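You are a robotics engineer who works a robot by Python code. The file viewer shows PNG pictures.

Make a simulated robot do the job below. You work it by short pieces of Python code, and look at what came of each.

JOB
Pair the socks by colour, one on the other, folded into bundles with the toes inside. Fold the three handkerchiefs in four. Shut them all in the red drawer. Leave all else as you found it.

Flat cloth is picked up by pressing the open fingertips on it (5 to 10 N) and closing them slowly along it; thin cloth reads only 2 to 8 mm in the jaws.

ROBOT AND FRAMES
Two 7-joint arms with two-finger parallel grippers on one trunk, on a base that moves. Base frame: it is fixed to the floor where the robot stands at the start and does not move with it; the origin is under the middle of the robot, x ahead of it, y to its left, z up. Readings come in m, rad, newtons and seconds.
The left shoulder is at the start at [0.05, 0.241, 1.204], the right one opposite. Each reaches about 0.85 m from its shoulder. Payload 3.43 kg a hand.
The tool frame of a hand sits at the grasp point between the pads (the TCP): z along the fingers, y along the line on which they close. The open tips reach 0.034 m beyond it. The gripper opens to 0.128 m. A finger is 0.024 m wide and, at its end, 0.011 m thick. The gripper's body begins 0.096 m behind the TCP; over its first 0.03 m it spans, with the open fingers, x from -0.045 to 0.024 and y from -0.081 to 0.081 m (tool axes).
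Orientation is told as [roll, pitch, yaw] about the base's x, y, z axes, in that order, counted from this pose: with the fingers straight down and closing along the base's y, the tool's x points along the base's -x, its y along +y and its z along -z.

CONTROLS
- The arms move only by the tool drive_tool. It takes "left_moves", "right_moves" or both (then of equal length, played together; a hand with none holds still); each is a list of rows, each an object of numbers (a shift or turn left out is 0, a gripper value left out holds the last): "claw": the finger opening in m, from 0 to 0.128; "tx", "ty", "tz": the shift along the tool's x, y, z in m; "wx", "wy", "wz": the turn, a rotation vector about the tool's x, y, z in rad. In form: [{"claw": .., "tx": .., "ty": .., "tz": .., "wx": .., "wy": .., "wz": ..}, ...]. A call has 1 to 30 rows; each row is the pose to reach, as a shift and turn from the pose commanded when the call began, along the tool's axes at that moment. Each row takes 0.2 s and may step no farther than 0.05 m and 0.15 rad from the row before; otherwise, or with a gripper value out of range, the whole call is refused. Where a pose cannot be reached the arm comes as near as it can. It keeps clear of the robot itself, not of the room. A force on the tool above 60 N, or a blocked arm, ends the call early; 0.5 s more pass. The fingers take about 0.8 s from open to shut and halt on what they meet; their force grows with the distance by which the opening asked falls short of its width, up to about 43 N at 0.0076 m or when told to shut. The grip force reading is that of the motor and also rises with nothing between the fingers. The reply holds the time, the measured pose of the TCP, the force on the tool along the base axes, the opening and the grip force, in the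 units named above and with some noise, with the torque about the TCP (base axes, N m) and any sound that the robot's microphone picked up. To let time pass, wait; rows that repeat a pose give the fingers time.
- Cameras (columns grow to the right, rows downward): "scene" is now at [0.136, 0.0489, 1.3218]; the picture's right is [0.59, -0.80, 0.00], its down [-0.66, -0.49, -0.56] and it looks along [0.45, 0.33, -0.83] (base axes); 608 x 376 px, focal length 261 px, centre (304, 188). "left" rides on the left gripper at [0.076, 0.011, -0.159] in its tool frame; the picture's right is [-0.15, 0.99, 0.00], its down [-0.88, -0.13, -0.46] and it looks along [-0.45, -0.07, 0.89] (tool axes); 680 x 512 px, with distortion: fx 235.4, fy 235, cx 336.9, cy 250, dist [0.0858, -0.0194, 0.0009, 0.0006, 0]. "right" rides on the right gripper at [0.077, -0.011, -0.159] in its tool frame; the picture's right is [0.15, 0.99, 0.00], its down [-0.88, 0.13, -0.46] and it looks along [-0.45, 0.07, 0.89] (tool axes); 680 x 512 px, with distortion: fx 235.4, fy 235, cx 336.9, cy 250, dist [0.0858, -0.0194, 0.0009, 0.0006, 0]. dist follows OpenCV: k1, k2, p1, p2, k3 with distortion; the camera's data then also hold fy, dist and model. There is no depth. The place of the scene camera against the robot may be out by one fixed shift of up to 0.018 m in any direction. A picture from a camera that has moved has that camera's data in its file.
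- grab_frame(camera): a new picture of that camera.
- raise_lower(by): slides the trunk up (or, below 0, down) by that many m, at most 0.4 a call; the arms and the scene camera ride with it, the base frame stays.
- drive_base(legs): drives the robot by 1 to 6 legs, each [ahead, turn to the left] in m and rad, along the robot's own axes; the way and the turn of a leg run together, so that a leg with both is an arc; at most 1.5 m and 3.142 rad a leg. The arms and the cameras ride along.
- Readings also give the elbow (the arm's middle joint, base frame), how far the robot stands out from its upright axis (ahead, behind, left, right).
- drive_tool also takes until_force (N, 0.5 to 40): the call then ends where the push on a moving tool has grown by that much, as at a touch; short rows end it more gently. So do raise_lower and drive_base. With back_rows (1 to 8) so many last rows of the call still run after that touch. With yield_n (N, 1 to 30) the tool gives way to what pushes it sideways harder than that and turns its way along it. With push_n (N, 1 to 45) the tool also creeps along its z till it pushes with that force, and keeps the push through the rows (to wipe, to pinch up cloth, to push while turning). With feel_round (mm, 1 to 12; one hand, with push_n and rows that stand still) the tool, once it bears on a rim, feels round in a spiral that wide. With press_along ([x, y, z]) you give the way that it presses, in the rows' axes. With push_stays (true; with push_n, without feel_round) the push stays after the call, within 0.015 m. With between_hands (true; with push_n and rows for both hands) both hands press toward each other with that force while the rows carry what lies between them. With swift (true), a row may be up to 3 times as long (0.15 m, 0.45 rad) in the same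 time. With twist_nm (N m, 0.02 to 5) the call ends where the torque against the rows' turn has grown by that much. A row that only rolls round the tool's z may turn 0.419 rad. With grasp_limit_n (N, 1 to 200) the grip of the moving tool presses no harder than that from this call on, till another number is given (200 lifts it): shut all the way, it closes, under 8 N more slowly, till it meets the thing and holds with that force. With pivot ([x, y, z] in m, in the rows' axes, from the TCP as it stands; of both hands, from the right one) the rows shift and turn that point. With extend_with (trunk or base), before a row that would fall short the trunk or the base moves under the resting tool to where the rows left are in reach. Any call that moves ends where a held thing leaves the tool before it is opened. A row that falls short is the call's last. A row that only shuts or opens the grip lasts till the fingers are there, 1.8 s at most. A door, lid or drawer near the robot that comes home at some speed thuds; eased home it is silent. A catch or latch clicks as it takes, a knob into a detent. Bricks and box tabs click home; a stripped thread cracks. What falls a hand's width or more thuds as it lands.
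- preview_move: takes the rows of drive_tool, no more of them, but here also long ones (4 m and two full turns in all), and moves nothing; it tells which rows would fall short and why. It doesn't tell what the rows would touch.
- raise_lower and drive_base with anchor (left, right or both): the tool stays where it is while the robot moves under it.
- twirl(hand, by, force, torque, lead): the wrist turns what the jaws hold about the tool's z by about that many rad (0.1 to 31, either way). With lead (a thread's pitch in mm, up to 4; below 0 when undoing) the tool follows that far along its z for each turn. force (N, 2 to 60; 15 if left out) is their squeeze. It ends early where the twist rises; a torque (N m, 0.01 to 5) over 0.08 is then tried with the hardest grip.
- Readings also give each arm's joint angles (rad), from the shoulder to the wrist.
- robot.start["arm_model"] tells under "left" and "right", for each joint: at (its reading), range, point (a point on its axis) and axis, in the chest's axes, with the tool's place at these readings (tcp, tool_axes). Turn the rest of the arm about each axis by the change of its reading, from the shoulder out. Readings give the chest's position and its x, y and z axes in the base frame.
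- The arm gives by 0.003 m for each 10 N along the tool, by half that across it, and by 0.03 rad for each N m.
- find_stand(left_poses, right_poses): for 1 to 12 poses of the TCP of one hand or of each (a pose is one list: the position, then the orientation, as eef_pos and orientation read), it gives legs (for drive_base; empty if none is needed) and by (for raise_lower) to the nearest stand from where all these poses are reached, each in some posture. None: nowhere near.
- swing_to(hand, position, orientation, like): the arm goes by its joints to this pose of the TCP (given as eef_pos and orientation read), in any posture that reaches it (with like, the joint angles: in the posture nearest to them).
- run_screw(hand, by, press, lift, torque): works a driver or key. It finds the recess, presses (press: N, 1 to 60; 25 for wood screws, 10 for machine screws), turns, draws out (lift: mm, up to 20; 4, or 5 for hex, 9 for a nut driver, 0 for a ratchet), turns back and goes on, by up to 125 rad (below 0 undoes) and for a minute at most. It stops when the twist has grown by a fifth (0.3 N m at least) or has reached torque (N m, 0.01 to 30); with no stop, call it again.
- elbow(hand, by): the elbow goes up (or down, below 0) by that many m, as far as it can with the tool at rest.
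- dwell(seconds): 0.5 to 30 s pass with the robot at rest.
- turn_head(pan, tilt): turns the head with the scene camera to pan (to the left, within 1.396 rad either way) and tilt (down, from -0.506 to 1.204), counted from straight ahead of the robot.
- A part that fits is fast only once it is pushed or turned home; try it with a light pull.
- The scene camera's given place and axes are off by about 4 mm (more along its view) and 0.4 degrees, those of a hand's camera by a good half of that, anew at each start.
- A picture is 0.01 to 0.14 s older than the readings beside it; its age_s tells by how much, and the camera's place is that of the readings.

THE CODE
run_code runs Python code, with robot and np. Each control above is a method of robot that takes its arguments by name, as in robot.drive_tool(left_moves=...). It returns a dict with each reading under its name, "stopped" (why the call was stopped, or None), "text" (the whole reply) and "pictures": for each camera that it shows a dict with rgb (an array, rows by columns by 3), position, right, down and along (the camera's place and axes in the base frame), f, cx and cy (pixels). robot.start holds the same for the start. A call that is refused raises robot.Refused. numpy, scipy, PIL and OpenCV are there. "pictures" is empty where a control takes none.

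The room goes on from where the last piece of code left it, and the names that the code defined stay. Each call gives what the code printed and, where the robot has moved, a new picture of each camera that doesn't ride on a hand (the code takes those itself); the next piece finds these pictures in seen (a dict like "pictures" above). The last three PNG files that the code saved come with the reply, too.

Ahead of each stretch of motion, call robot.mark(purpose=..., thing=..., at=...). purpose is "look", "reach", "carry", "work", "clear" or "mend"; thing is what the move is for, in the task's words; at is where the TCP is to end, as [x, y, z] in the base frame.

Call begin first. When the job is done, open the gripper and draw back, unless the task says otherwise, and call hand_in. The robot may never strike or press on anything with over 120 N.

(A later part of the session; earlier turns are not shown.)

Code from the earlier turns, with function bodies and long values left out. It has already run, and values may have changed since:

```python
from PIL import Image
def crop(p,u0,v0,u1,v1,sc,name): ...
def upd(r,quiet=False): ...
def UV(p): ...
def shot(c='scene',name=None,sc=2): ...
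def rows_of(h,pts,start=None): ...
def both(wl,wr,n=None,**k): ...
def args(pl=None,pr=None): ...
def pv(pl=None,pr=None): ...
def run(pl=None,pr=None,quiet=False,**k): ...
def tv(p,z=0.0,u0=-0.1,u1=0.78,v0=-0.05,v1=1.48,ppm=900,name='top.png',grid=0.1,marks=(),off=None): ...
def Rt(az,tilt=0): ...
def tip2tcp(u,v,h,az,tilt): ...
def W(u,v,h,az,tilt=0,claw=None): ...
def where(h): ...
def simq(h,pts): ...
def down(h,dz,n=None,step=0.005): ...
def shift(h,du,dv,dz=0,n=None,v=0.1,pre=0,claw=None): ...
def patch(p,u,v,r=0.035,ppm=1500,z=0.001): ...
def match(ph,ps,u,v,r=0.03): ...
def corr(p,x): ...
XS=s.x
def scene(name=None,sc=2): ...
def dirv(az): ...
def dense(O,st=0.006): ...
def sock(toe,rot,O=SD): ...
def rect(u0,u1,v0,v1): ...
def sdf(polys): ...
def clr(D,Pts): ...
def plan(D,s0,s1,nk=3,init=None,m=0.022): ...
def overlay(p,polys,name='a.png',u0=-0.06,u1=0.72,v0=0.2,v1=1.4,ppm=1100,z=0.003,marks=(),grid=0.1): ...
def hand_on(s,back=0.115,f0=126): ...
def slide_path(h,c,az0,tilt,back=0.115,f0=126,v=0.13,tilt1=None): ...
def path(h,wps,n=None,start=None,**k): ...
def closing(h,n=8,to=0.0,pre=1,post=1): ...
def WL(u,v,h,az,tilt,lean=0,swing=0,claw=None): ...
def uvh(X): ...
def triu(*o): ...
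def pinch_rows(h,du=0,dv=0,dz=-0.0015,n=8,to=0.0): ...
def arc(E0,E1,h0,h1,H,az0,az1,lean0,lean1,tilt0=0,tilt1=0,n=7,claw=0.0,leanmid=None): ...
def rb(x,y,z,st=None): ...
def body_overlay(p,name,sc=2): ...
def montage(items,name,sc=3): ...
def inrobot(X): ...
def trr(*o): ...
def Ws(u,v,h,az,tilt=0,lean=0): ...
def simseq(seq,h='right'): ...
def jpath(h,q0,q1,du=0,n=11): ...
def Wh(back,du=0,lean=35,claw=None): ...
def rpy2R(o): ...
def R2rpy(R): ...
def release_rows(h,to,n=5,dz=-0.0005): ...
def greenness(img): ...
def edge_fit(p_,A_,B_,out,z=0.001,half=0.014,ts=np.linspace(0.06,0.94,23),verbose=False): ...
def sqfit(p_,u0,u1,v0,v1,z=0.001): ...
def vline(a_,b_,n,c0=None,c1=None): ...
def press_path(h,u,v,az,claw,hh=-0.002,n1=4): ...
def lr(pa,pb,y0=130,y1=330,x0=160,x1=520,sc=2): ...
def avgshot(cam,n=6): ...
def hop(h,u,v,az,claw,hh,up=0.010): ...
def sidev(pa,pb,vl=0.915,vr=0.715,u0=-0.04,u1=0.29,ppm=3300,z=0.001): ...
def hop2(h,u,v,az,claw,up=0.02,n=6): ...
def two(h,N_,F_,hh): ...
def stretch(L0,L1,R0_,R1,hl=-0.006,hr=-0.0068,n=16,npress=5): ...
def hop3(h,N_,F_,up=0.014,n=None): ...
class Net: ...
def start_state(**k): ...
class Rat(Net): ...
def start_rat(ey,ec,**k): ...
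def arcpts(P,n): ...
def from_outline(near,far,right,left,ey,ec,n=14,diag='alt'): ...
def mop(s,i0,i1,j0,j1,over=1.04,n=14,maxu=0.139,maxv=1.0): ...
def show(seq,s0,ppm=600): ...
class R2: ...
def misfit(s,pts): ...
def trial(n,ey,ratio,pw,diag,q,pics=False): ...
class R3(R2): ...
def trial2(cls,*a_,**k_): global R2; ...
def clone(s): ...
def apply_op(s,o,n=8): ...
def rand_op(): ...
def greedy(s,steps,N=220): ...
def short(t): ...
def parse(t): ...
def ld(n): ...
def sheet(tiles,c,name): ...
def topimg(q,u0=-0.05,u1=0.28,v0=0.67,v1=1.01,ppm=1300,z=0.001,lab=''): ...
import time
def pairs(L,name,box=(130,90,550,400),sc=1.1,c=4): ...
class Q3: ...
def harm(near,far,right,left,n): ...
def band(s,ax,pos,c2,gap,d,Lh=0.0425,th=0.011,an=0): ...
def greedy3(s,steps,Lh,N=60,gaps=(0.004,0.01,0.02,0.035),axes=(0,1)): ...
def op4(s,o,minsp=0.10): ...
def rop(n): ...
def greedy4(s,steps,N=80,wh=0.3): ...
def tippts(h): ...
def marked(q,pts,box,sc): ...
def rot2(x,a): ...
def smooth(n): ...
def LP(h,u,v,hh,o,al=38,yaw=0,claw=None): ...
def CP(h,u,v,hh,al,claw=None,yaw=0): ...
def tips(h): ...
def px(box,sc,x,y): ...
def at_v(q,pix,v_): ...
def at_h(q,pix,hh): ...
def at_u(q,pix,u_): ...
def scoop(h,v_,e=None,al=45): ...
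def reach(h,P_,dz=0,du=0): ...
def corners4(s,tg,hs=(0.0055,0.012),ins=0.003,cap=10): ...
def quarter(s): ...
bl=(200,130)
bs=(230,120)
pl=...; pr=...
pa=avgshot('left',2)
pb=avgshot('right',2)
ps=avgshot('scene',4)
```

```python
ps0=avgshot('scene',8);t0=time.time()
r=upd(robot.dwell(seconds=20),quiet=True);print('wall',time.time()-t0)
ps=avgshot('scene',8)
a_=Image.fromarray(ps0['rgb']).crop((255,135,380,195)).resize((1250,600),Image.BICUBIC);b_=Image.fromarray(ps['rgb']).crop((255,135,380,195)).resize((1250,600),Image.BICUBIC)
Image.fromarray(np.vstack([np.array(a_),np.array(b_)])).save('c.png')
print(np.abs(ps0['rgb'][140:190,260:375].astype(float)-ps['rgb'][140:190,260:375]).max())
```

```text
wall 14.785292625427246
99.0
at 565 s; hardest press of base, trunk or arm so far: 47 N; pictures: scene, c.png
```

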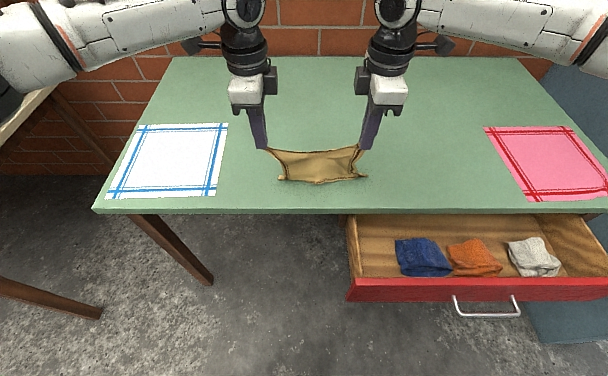

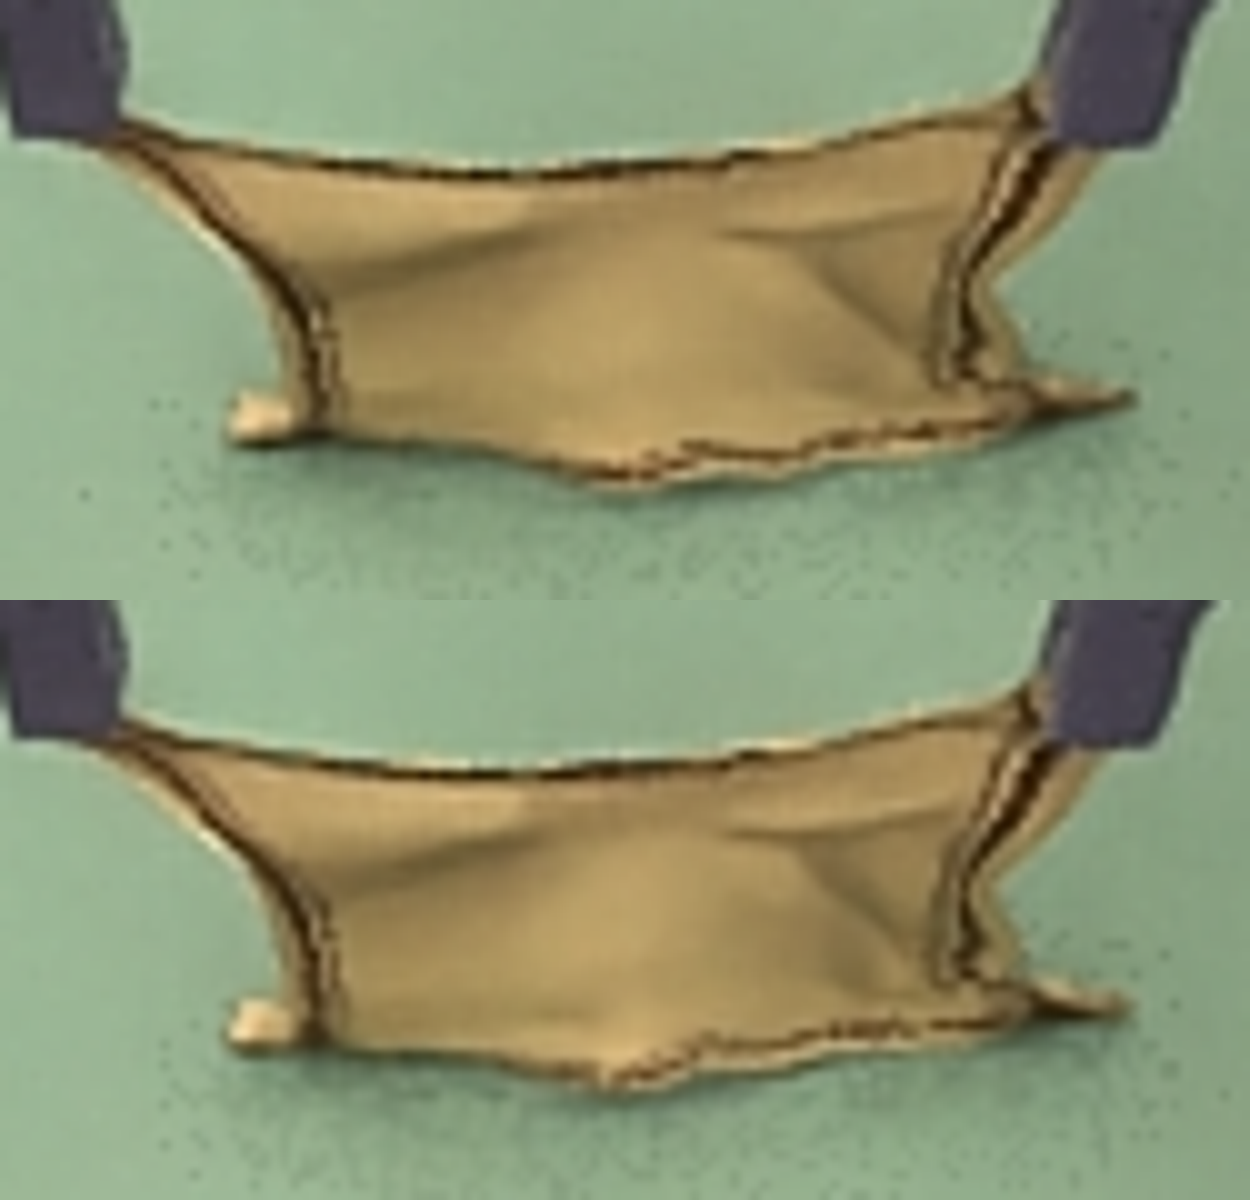

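```python
seqp=[ps0,ps]
for i in range(2):
    r=upd(robot.dwell(seconds=30),quiet=True);seqp.append(avgshot('scene',8))
Image.fromarray(np.vstack([np.array(Image.fromarray(q['rgb']).crop((255,142,380,190)).resize((1000,384),Image.BICUBIC)) for q in seqp])).save('c.png')
def yel(q):
    a=q['rgb'].astype(float)[135:195,262:375];return np.clip(((a[...,0]-a[...,1])+30)/50,0,1)
for q in seqp:
    y=yel(q);print(y[:,25:80].sum().round(1),[y[:,c:c+8].sum().round(1)/8 for c in(25,40,55,70)])
```

```text
1880.3 [np.float64(30.85), np.float64(32.325), np.float64(36.225), np.float64(36.525)]
1893.5 [np.float64(31.8375), np.float64(33.2625), np.float64(36.2375), np.float64(35.65)]
1891.4 [np.float64(31.8375), np.float64(33.1875), np.float64(36.2), np.float64(35.6625)]
1891.5 [np.float64(31.875), np.float64(33.175), np.float64(36.1625), np.float64(35.6625)]
at 625 s; hardest press of base, trunk or arm so far: 47 N; pictures: scene, c.png
```

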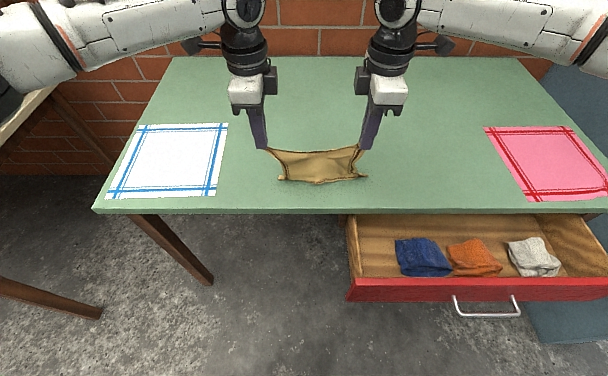

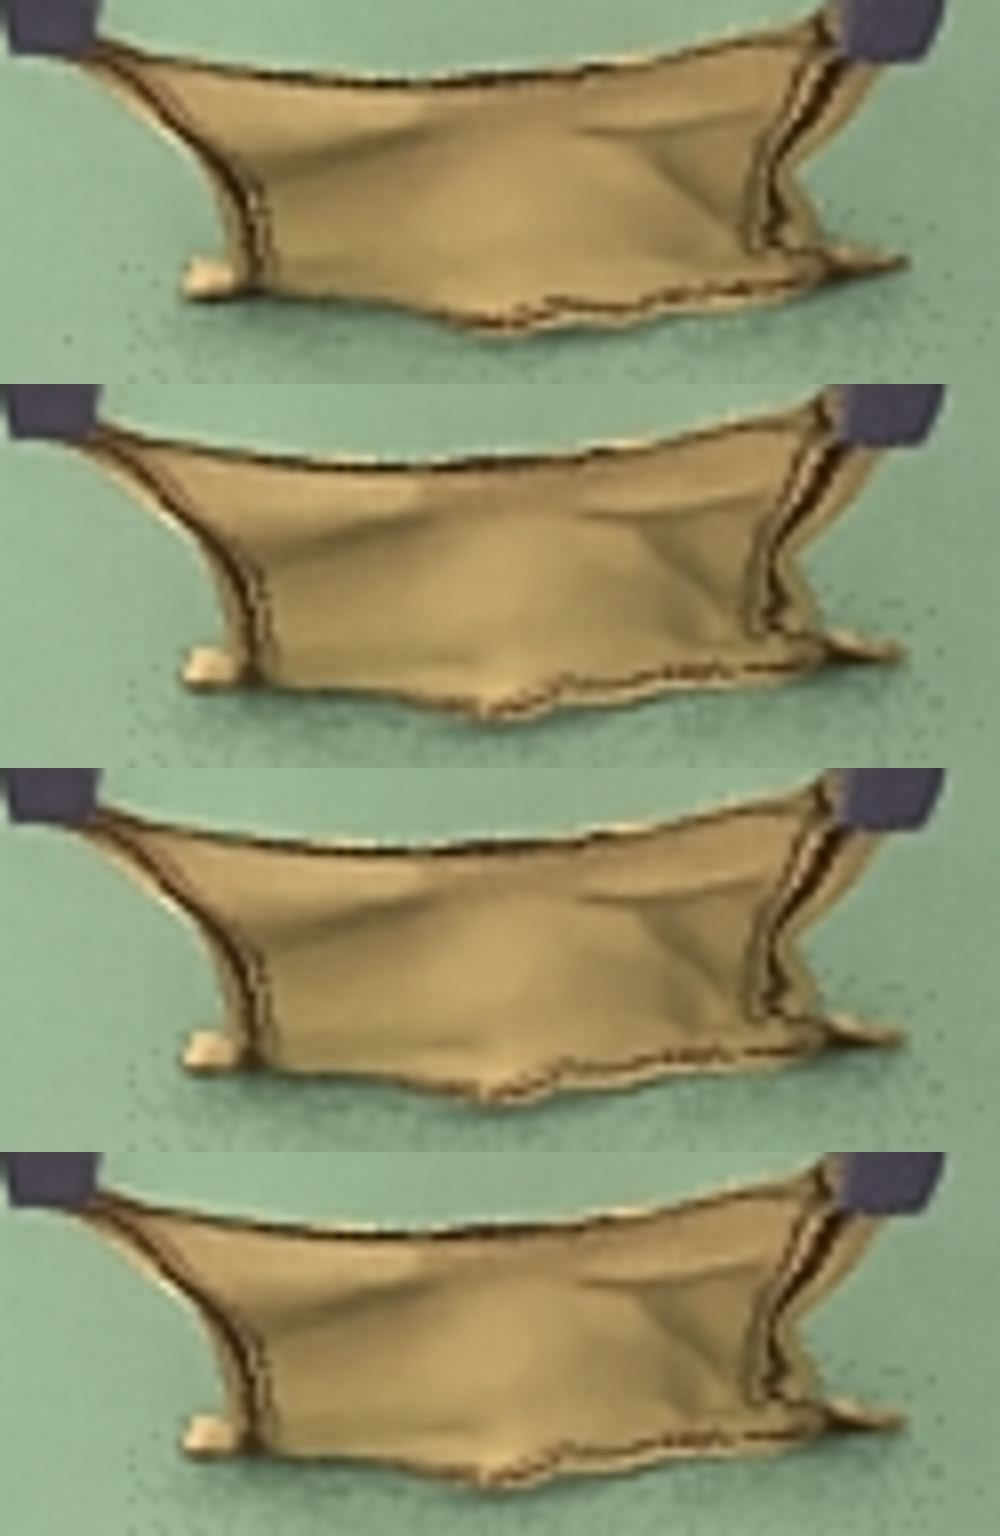

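```python
pa=avgshot('left',4);pb=avgshot('right',4);ps=corr(avgshot('scene',8),XS)
lr(pa,pb,y0=140,y1=260,x0=290,x1=390,sc=8);crop(ps,255,135,380,195,10,'c.png')
```

```text
at 625 s; hardest press of base, trunk or arm so far: 47 N; pictures: lr.png, c.png
```

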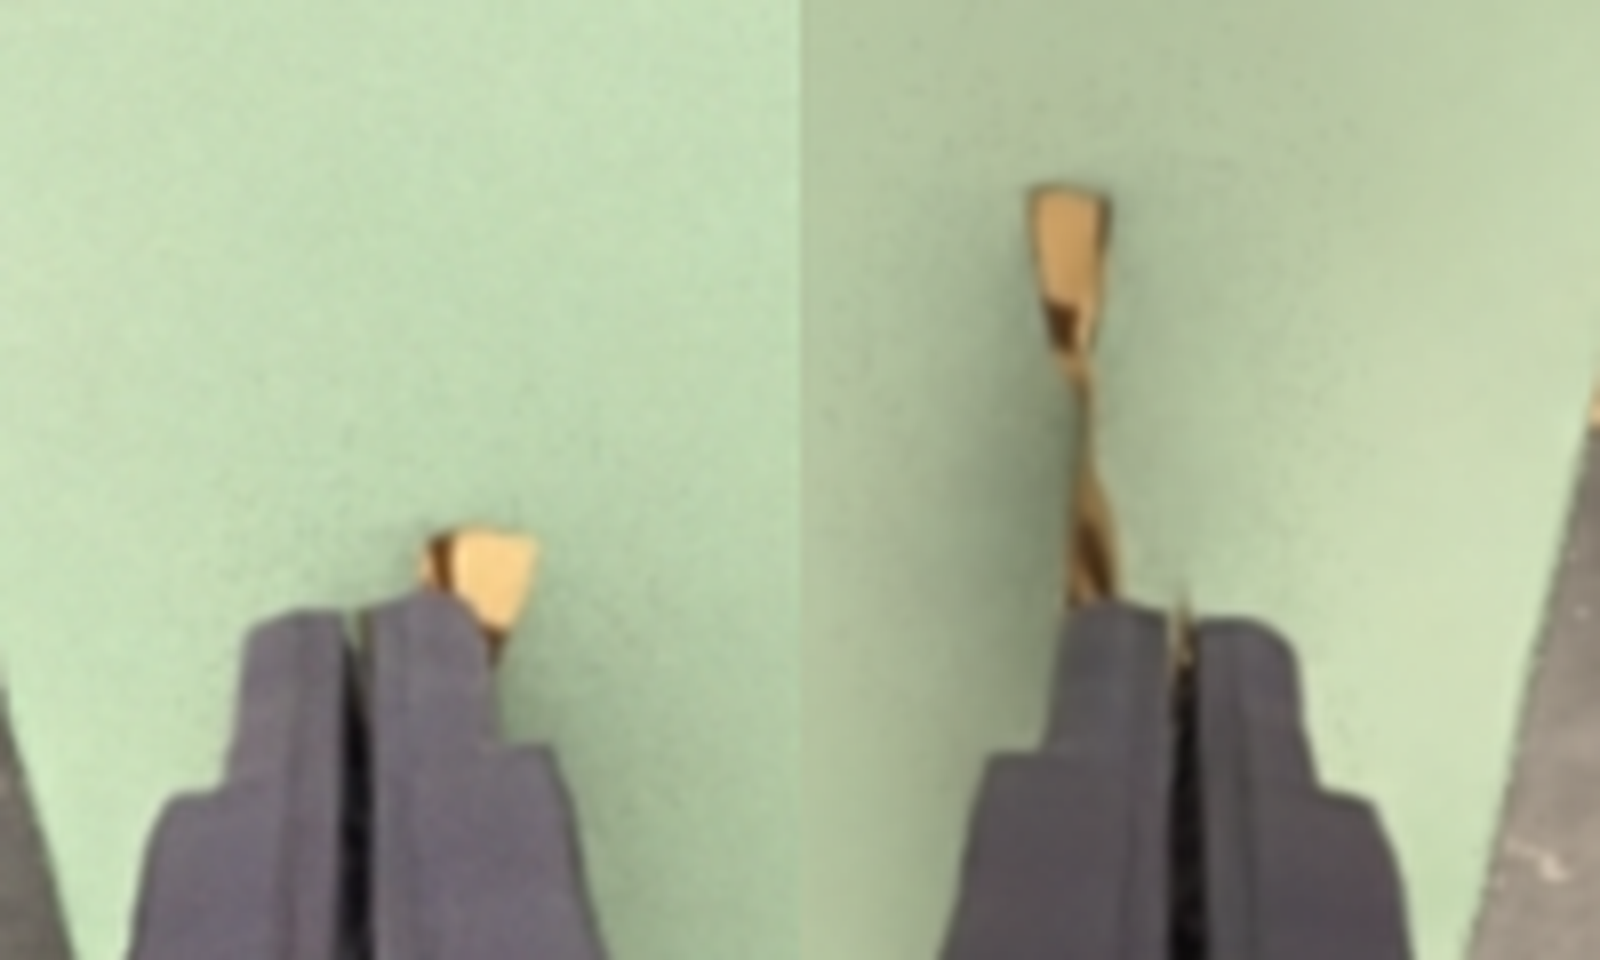

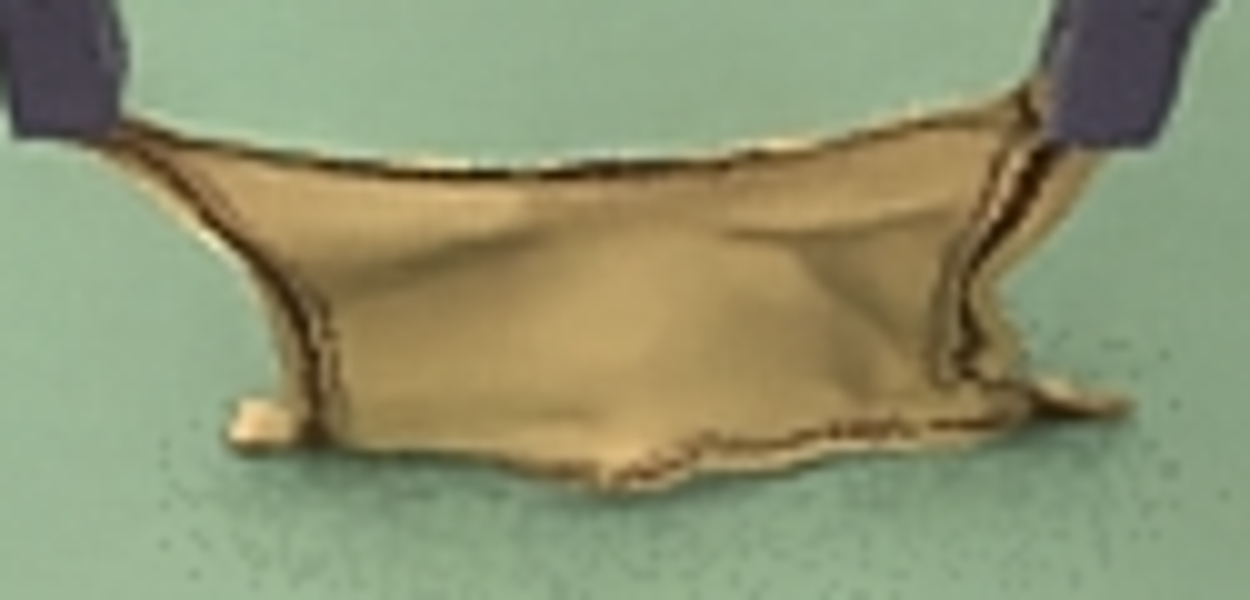

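```python
pl,pr=both([CP('left',0.06,0.945,0.17,6),CP('left',0.135,0.943,0.172,24),CP('left',0.10,0.944,0.138,26),CP('left',0.035,0.946,0.09,30),CP('left',-0.02,0.948,0.048,34),CP('left',-0.048,0.949,0.022,38)],
 [CP('right',0.06,0.733,0.16,6),CP('right',0.135,0.735,0.16,24),CP('right',0.102,0.737,0.126,26),CP('right',0.043,0.739,0.083,30),CP('right',-0.006,0.741,0.044,34),CP('right',-0.03,0.742,0.02,38)],n=24)
pv(pl,pr)
robot.mark(purpose='mend',thing='yellow handkerchief',at=list(map(float,pl[-1][0])))
r=run(pl,pr)
pa=avgshot('left',2);pb=avgshot('right',2);lr(pa,pb,y0=130,y1=330,x0=200,x1=500,sc=3)
ps=corr(avgshot('scene',4),XS);crop(ps,230,120,400,240,6,'c.png');overlay(ps,[],'a.png',-0.05,0.19,0.68,1.0,3400,0.002,grid=0.05)
```

```text
preview(24 rows): every row is in reach
t=631.1 stopped=None
  left [0.4375, 0.9801, 0.8288] [0.661, -0.004, -1.487] F [1.7, -1.6, 1.4] open 0.0018 gf 43.4 q [1.26, 0.55, -1.957, 2.112, 0.37, -1.401, 0.286] elb [0.287, 1.252, 1.115]
  right [0.474, 0.7752, 0.8263] [-0.667, 0.003, 1.66] F [0.8, 0.7, 4.6] open 0.0018 gf 42.9 q [1.342, 0.515, -2.03, 2.056, 0.414, -1.339, 0.328] elb [0.366, 0.491, 1.134]
  > left joints allow a turn about the tool's z of: [3.84, -4.014]
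  > right joints allow a turn about the tool's z of: [4.014, -3.84]
  > hardest press of base, trunk or arm so far: 47 N
  > stops so far: 1
at 631 s; hardest press of base, trunk or arm so far: 47 N; pictures: scene, lr.png, c.png, a.png
```

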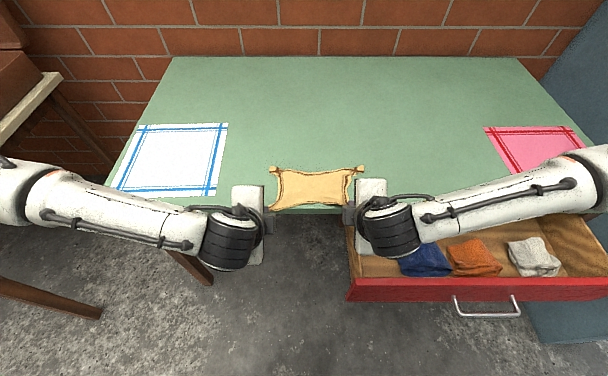

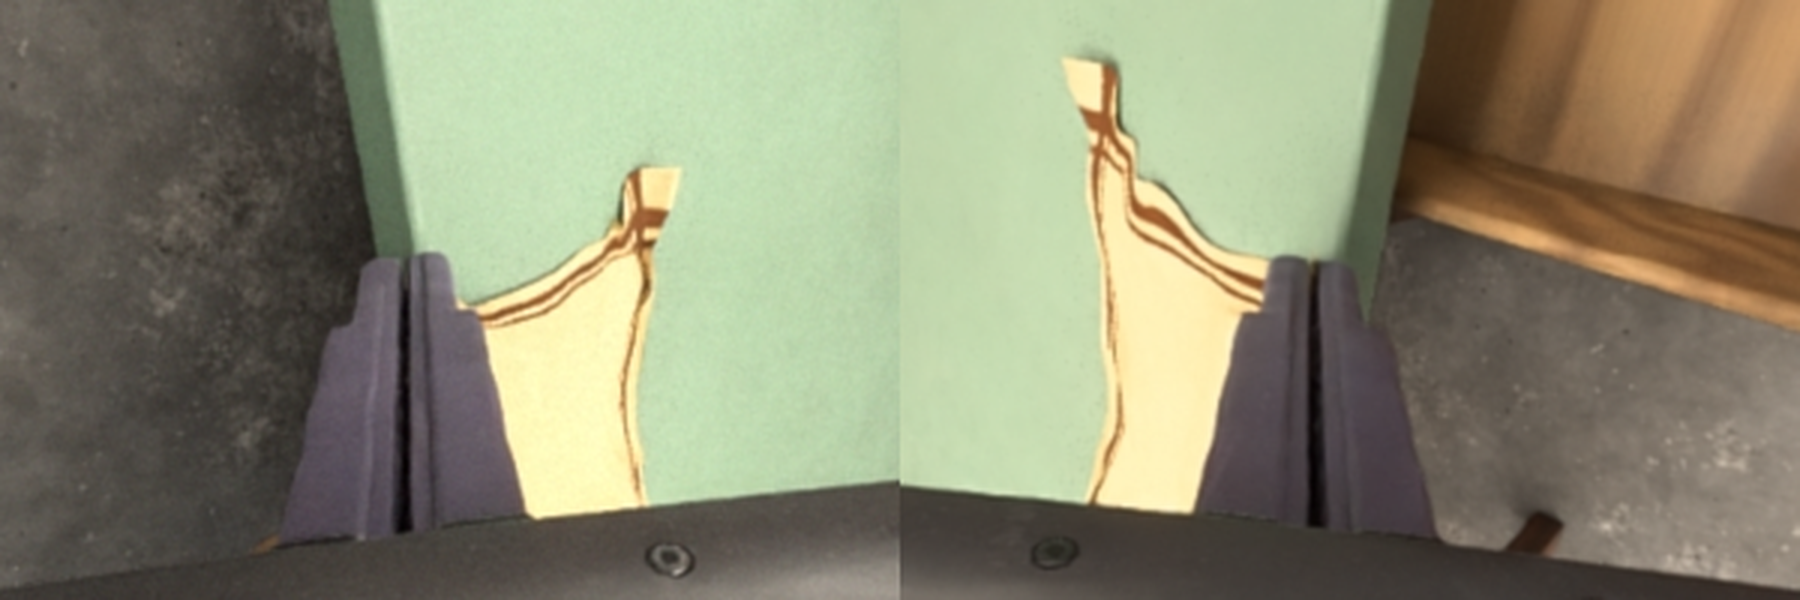

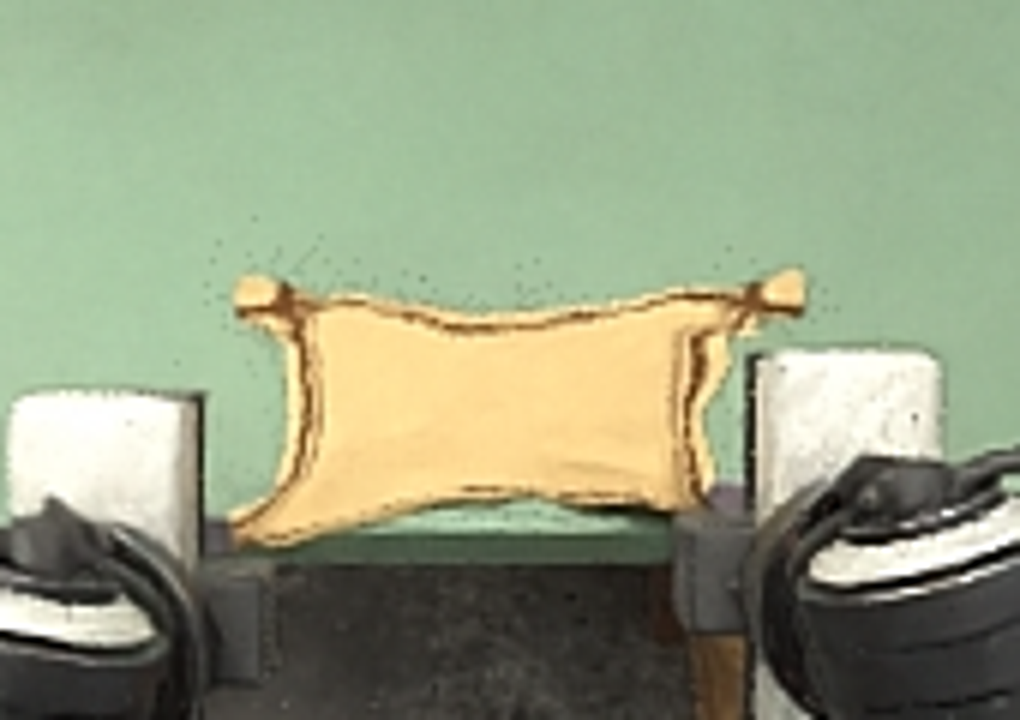

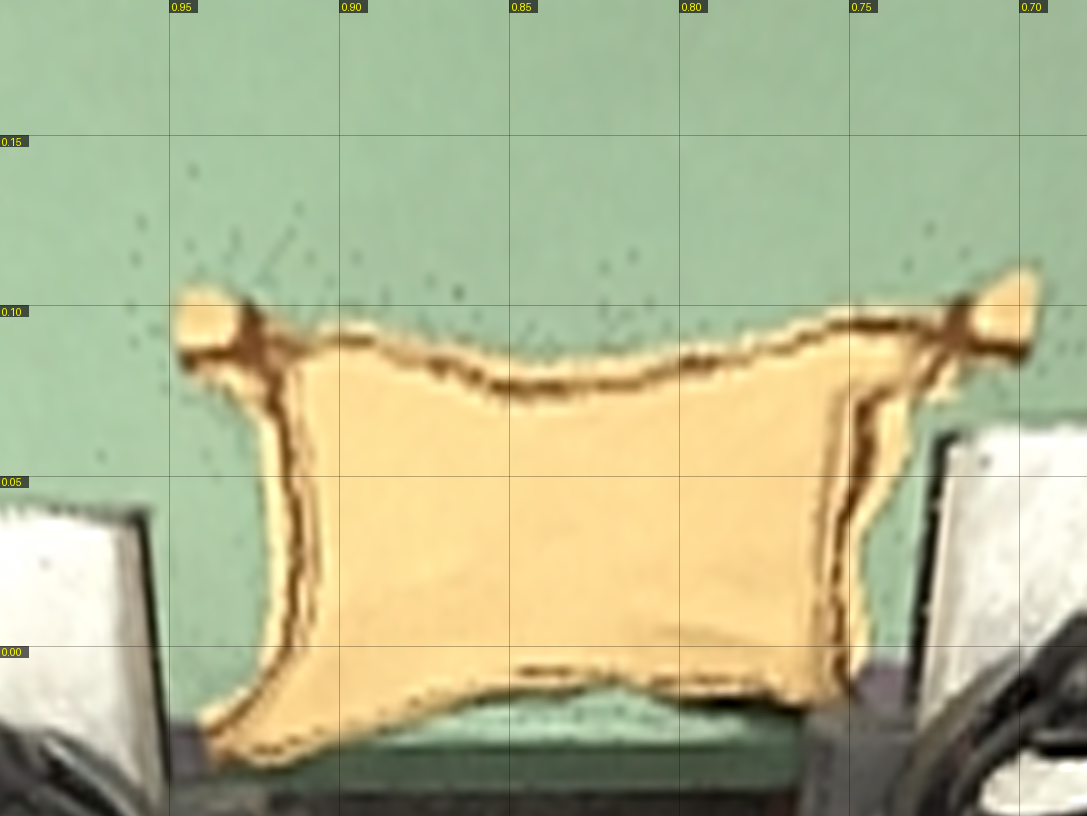

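```python
pl,pr=both([CP('left',-0.022,0.946,0.046,28),CP('left',0.028,0.941,0.053,12),CP('left',0.070,0.938,0.038,2),CP('left',0.088,0.937,0.026,0)],
 [CP('right',-0.009,0.739,0.040,28),CP('right',0.031,0.733,0.045,12),CP('right',0.068,0.729,0.033,2),CP('right',0.084,0.728,0.023,0)],n=16)
robot.mark(purpose='work',thing='yellow handkerchief',at=list(map(float,CP('left',0.103,0.937,0.009,0)[0])))
r=run(pl,pr)
def look(box=(250,135,380,215),u1=0.19):
    global pa,pb,ps
    pa=avgshot('left',2);pb=avgshot('right',2);lr(pa,pb,y0=150,y1=330,x0=230,x1=450,sc=4)
    ps=corr(avgshot('scene',6),XS);crop(ps,*box,8,'c.png');overlay(ps,[],'a.png',-0.05,u1,0.68,1.0,3400,0.002,grid=0.05)
look()
```

```text
t=635.1 stopped=None
  left [0.5949, 0.9807, 0.8404] [0.0, -0.002, -1.492] F [0.6, -0.7, 0.5] open 0.0018 gf 42.9 q [1.367, 0.129, -1.649, 0.806, 1.496, -1.354, -0.888] elb [0.342, 1.131, 1.142]
  right [0.6076, 0.7722, 0.8369] [-0.004, -0.007, 1.655] F [2.5, 1.2, 3.1] open 0.0018 gf 43.3 q [1.408, 0.232, -1.754, 0.923, 1.578, -1.292, -0.86] elb [0.39, 0.578, 1.153]
  > left joints allow a turn about the tool's z of: [2.094, -3.84]
  > right joints allow a turn about the tool's z of: [3.84, -2.094]
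  > hardest press of base, trunk or arm so far: 47 N
  > stops so far: 1
at 635 s; hardest press of base, trunk or arm so far: 47 N; pictures: scene, lr.png, c.png, a.png
```

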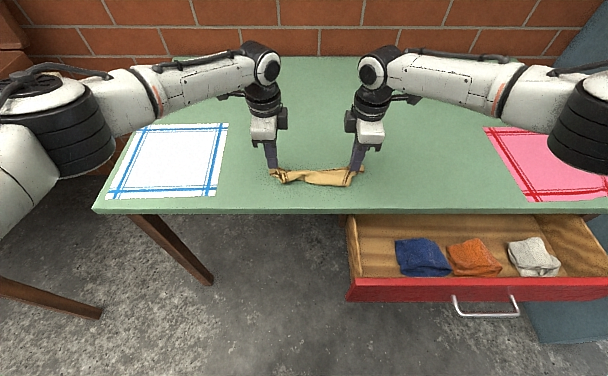

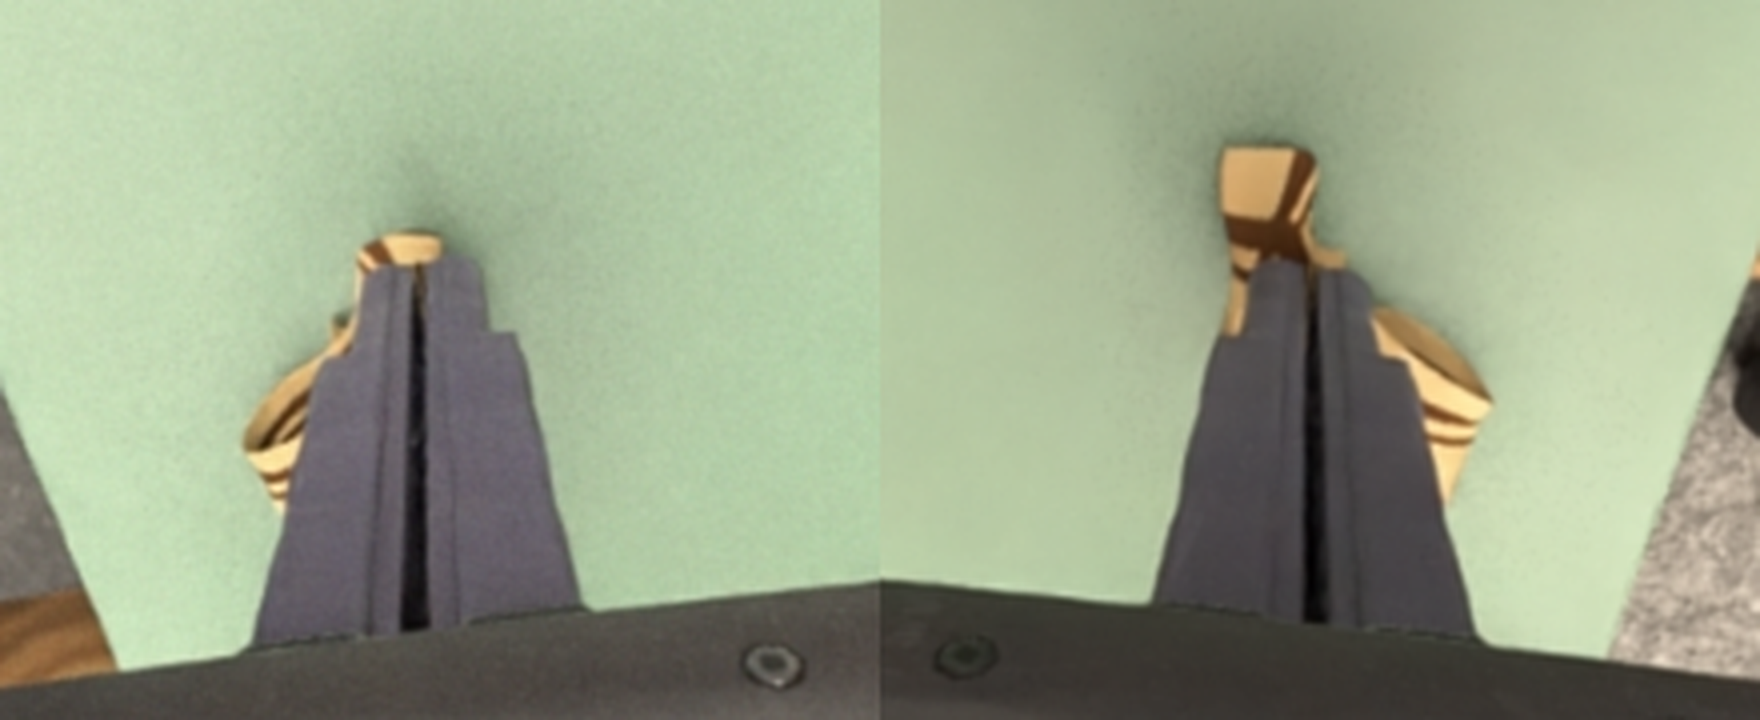

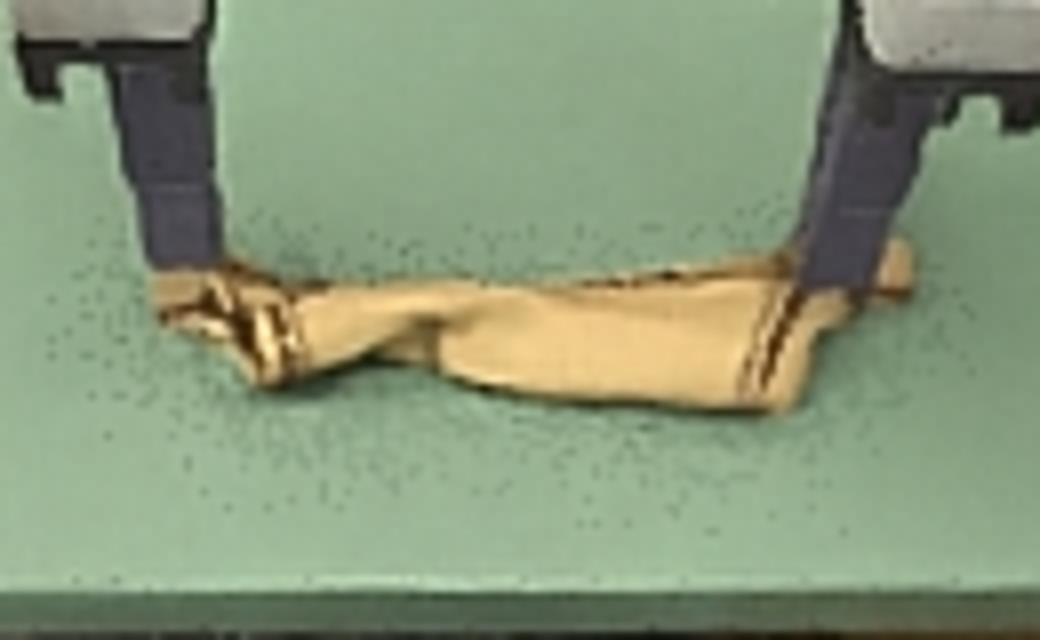

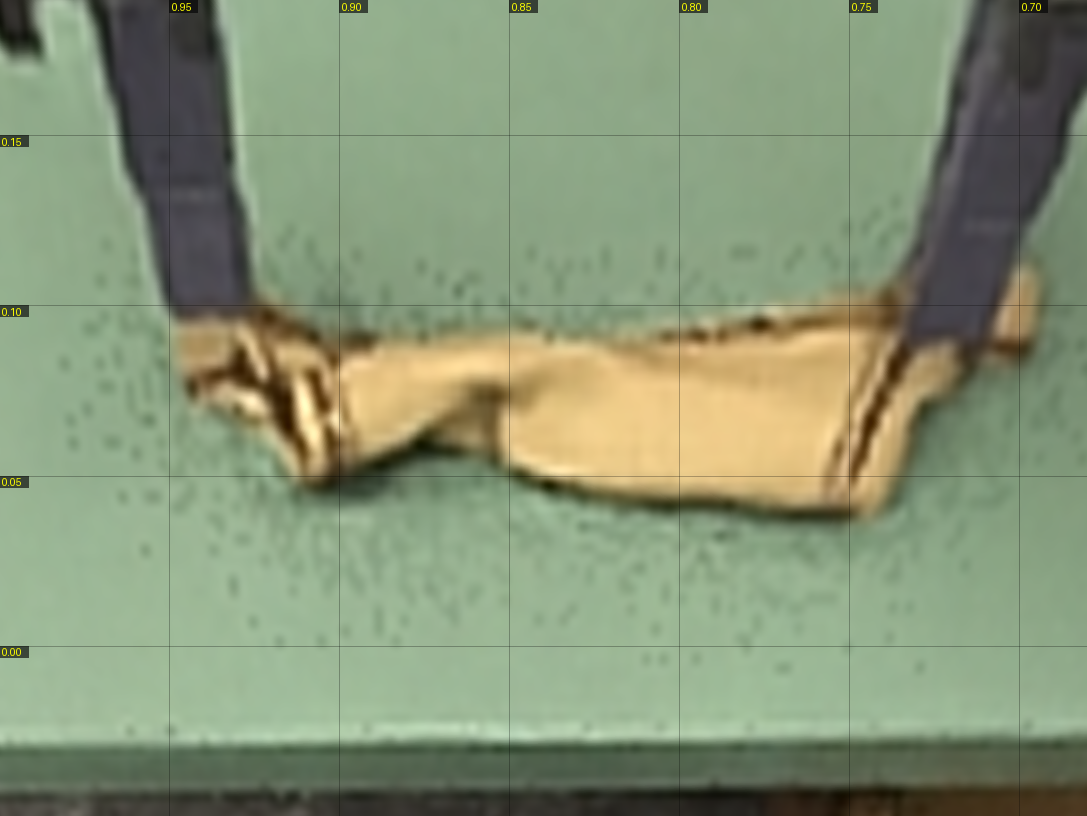

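```python
pl,pr=both([CP('left',0.099,0.938,0.016,0),CP('left',0.103,0.939,0.006,0)],[CP('right',0.094,0.725,0.014,0),CP('right',0.098,0.723,0.005,0)],n=5)
pr=[(x[0],x[1],0.0) for x in pr]
pr+=[CP('right',0.098+o/2*0.8,0.723,0.005,0,claw=o) for o in(0.008,0.018,0.03)]+[CP('right',0.110,0.723,0.007,0,claw=0.036),CP('right',0.106,0.724,0.02,0,claw=0.04),CP('right',0.095,0.726,0.035,0,claw=0.045)]
pl+=pl[-1:]*(len(pr)-len(pl))
pv(pl,pr)
r=run(pl,pr);look()
```

```text
preview(11 rows): every row is in reach
t=637.8 stopped=None
  left [0.6101, 0.9845, 0.8208] [0.0, 0.007, -1.484] F [1.6, 0.3, 2.9] open 0.0018 gf 43.1 q [1.33, 0.028, -1.641, 0.579, 1.494, -1.332, -1.004] elb [0.343, 1.099, 1.13]
  right [0.6193, 0.7712, 0.8493] [0.004, 0.002, 1.649] F [3.5, -1.1, 2.2] open 0.0446 gf 0.1 q [1.435, 0.194, -1.768, 0.838, 1.621, -1.319, -0.909] elb [0.392, 0.59, 1.16]
  > left joints allow a turn about the tool's z of: [1.92, -4.014]
  > right joints allow a turn about the tool's z of: [3.84, -2.094]
  > hardest press of base, trunk or arm so far: 47 N
  > stops so far: 1
at 638 s; hardest press of base, trunk or arm so far: 47 N; pictures: scene, lr.png, c.png, a.png
```

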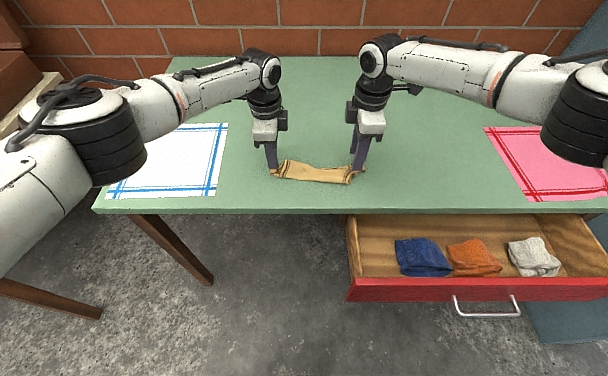

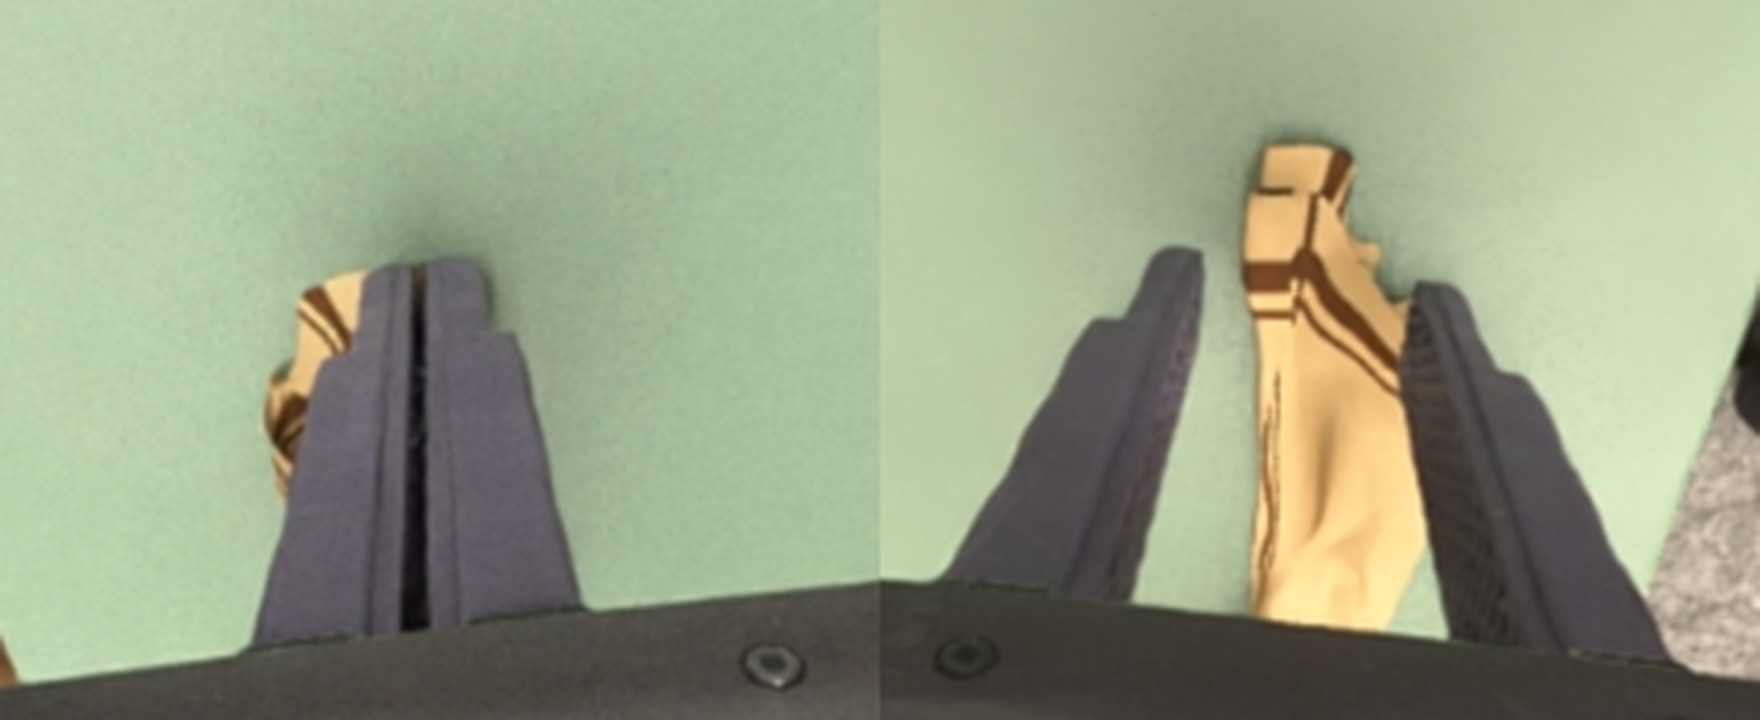

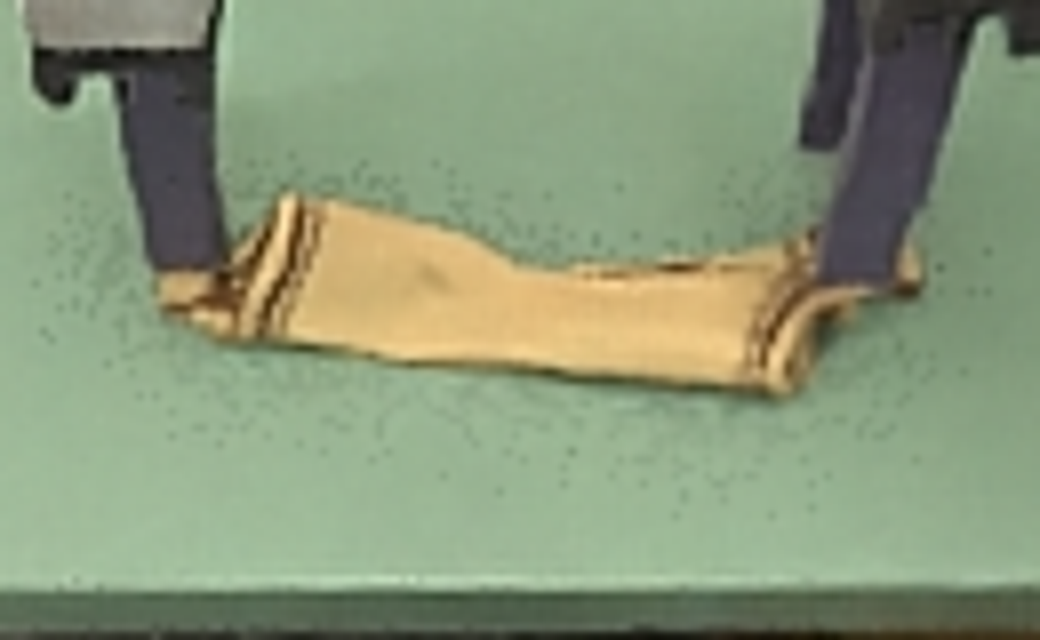

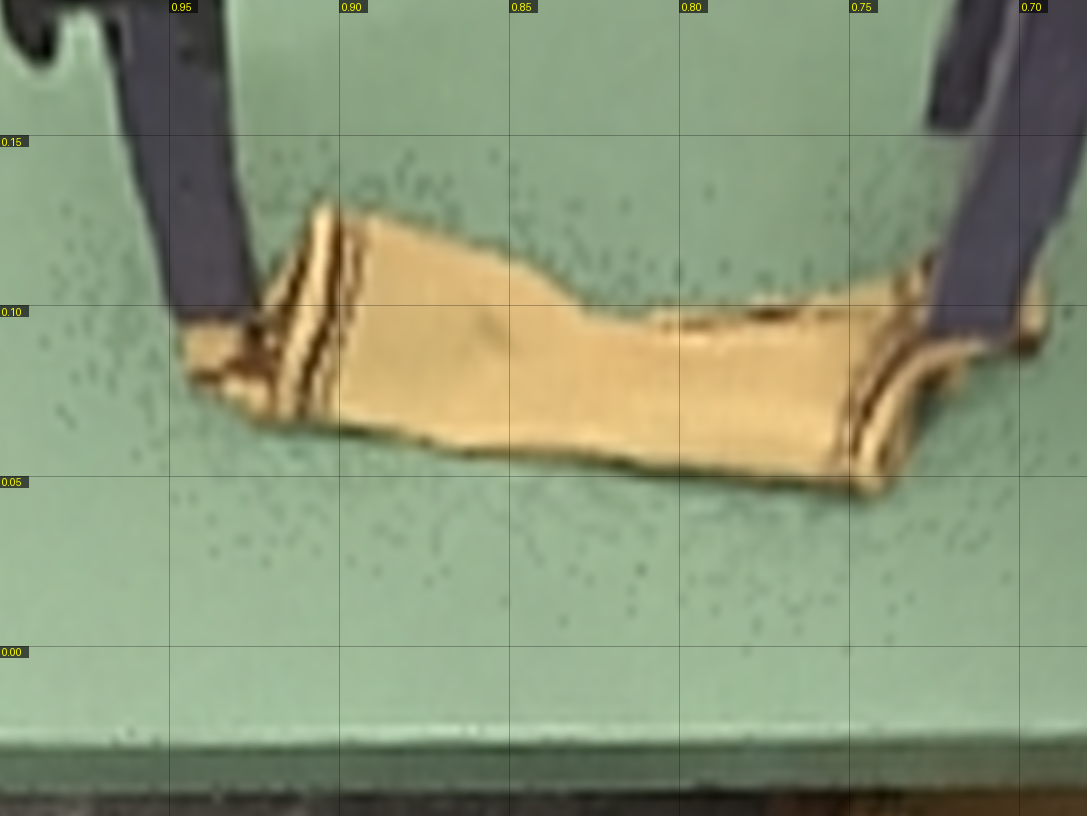

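```python
pl=[CP('left',0.103+o/2*0.8,0.939,0.006,0+o*100,claw=o) for o in(0.008,0.018,0.03)]+[CP('left',0.115,0.939,0.008,3,claw=0.036),CP('left',0.110,0.939,0.022,2,claw=0.04),CP('left',0.095,0.937,0.045,0,claw=0.06)]
pv(pl,None)
robot.mark(purpose='clear',thing='yellow handkerchief',at=list(map(float,pl[-1][0])))
r=run(pl,None);look()
```

```text
preview(6 rows): every row is in reach
t=639.5 stopped=None
  left [0.6015, 0.9816, 0.8586] [0.007, -0.002, -1.491] F [1.5, -0.8, 1.5] open 0.0598 gf 0.0 q [1.408, 0.127, -1.665, 0.799, 1.531, -1.37, -0.895] elb [0.345, 1.13, 1.153]
  right [0.6196, 0.7712, 0.8493] [0.005, 0.0, 1.649] F [4.5, -1.2, 2.4] open 0.0446 gf 0.1 q [1.435, 0.192, -1.766, 0.834, 1.625, -1.321, -0.913] elb [0.392, 0.591, 1.159]
  > left joints allow a turn about the tool's z of: [2.094, -3.84]
  > hardest press of base, trunk or arm so far: 47 N
  > stops so far: 1
at 640 s; hardest press of base, trunk or arm so far: 47 N; pictures: scene, lr.png, c.png, a.png
```

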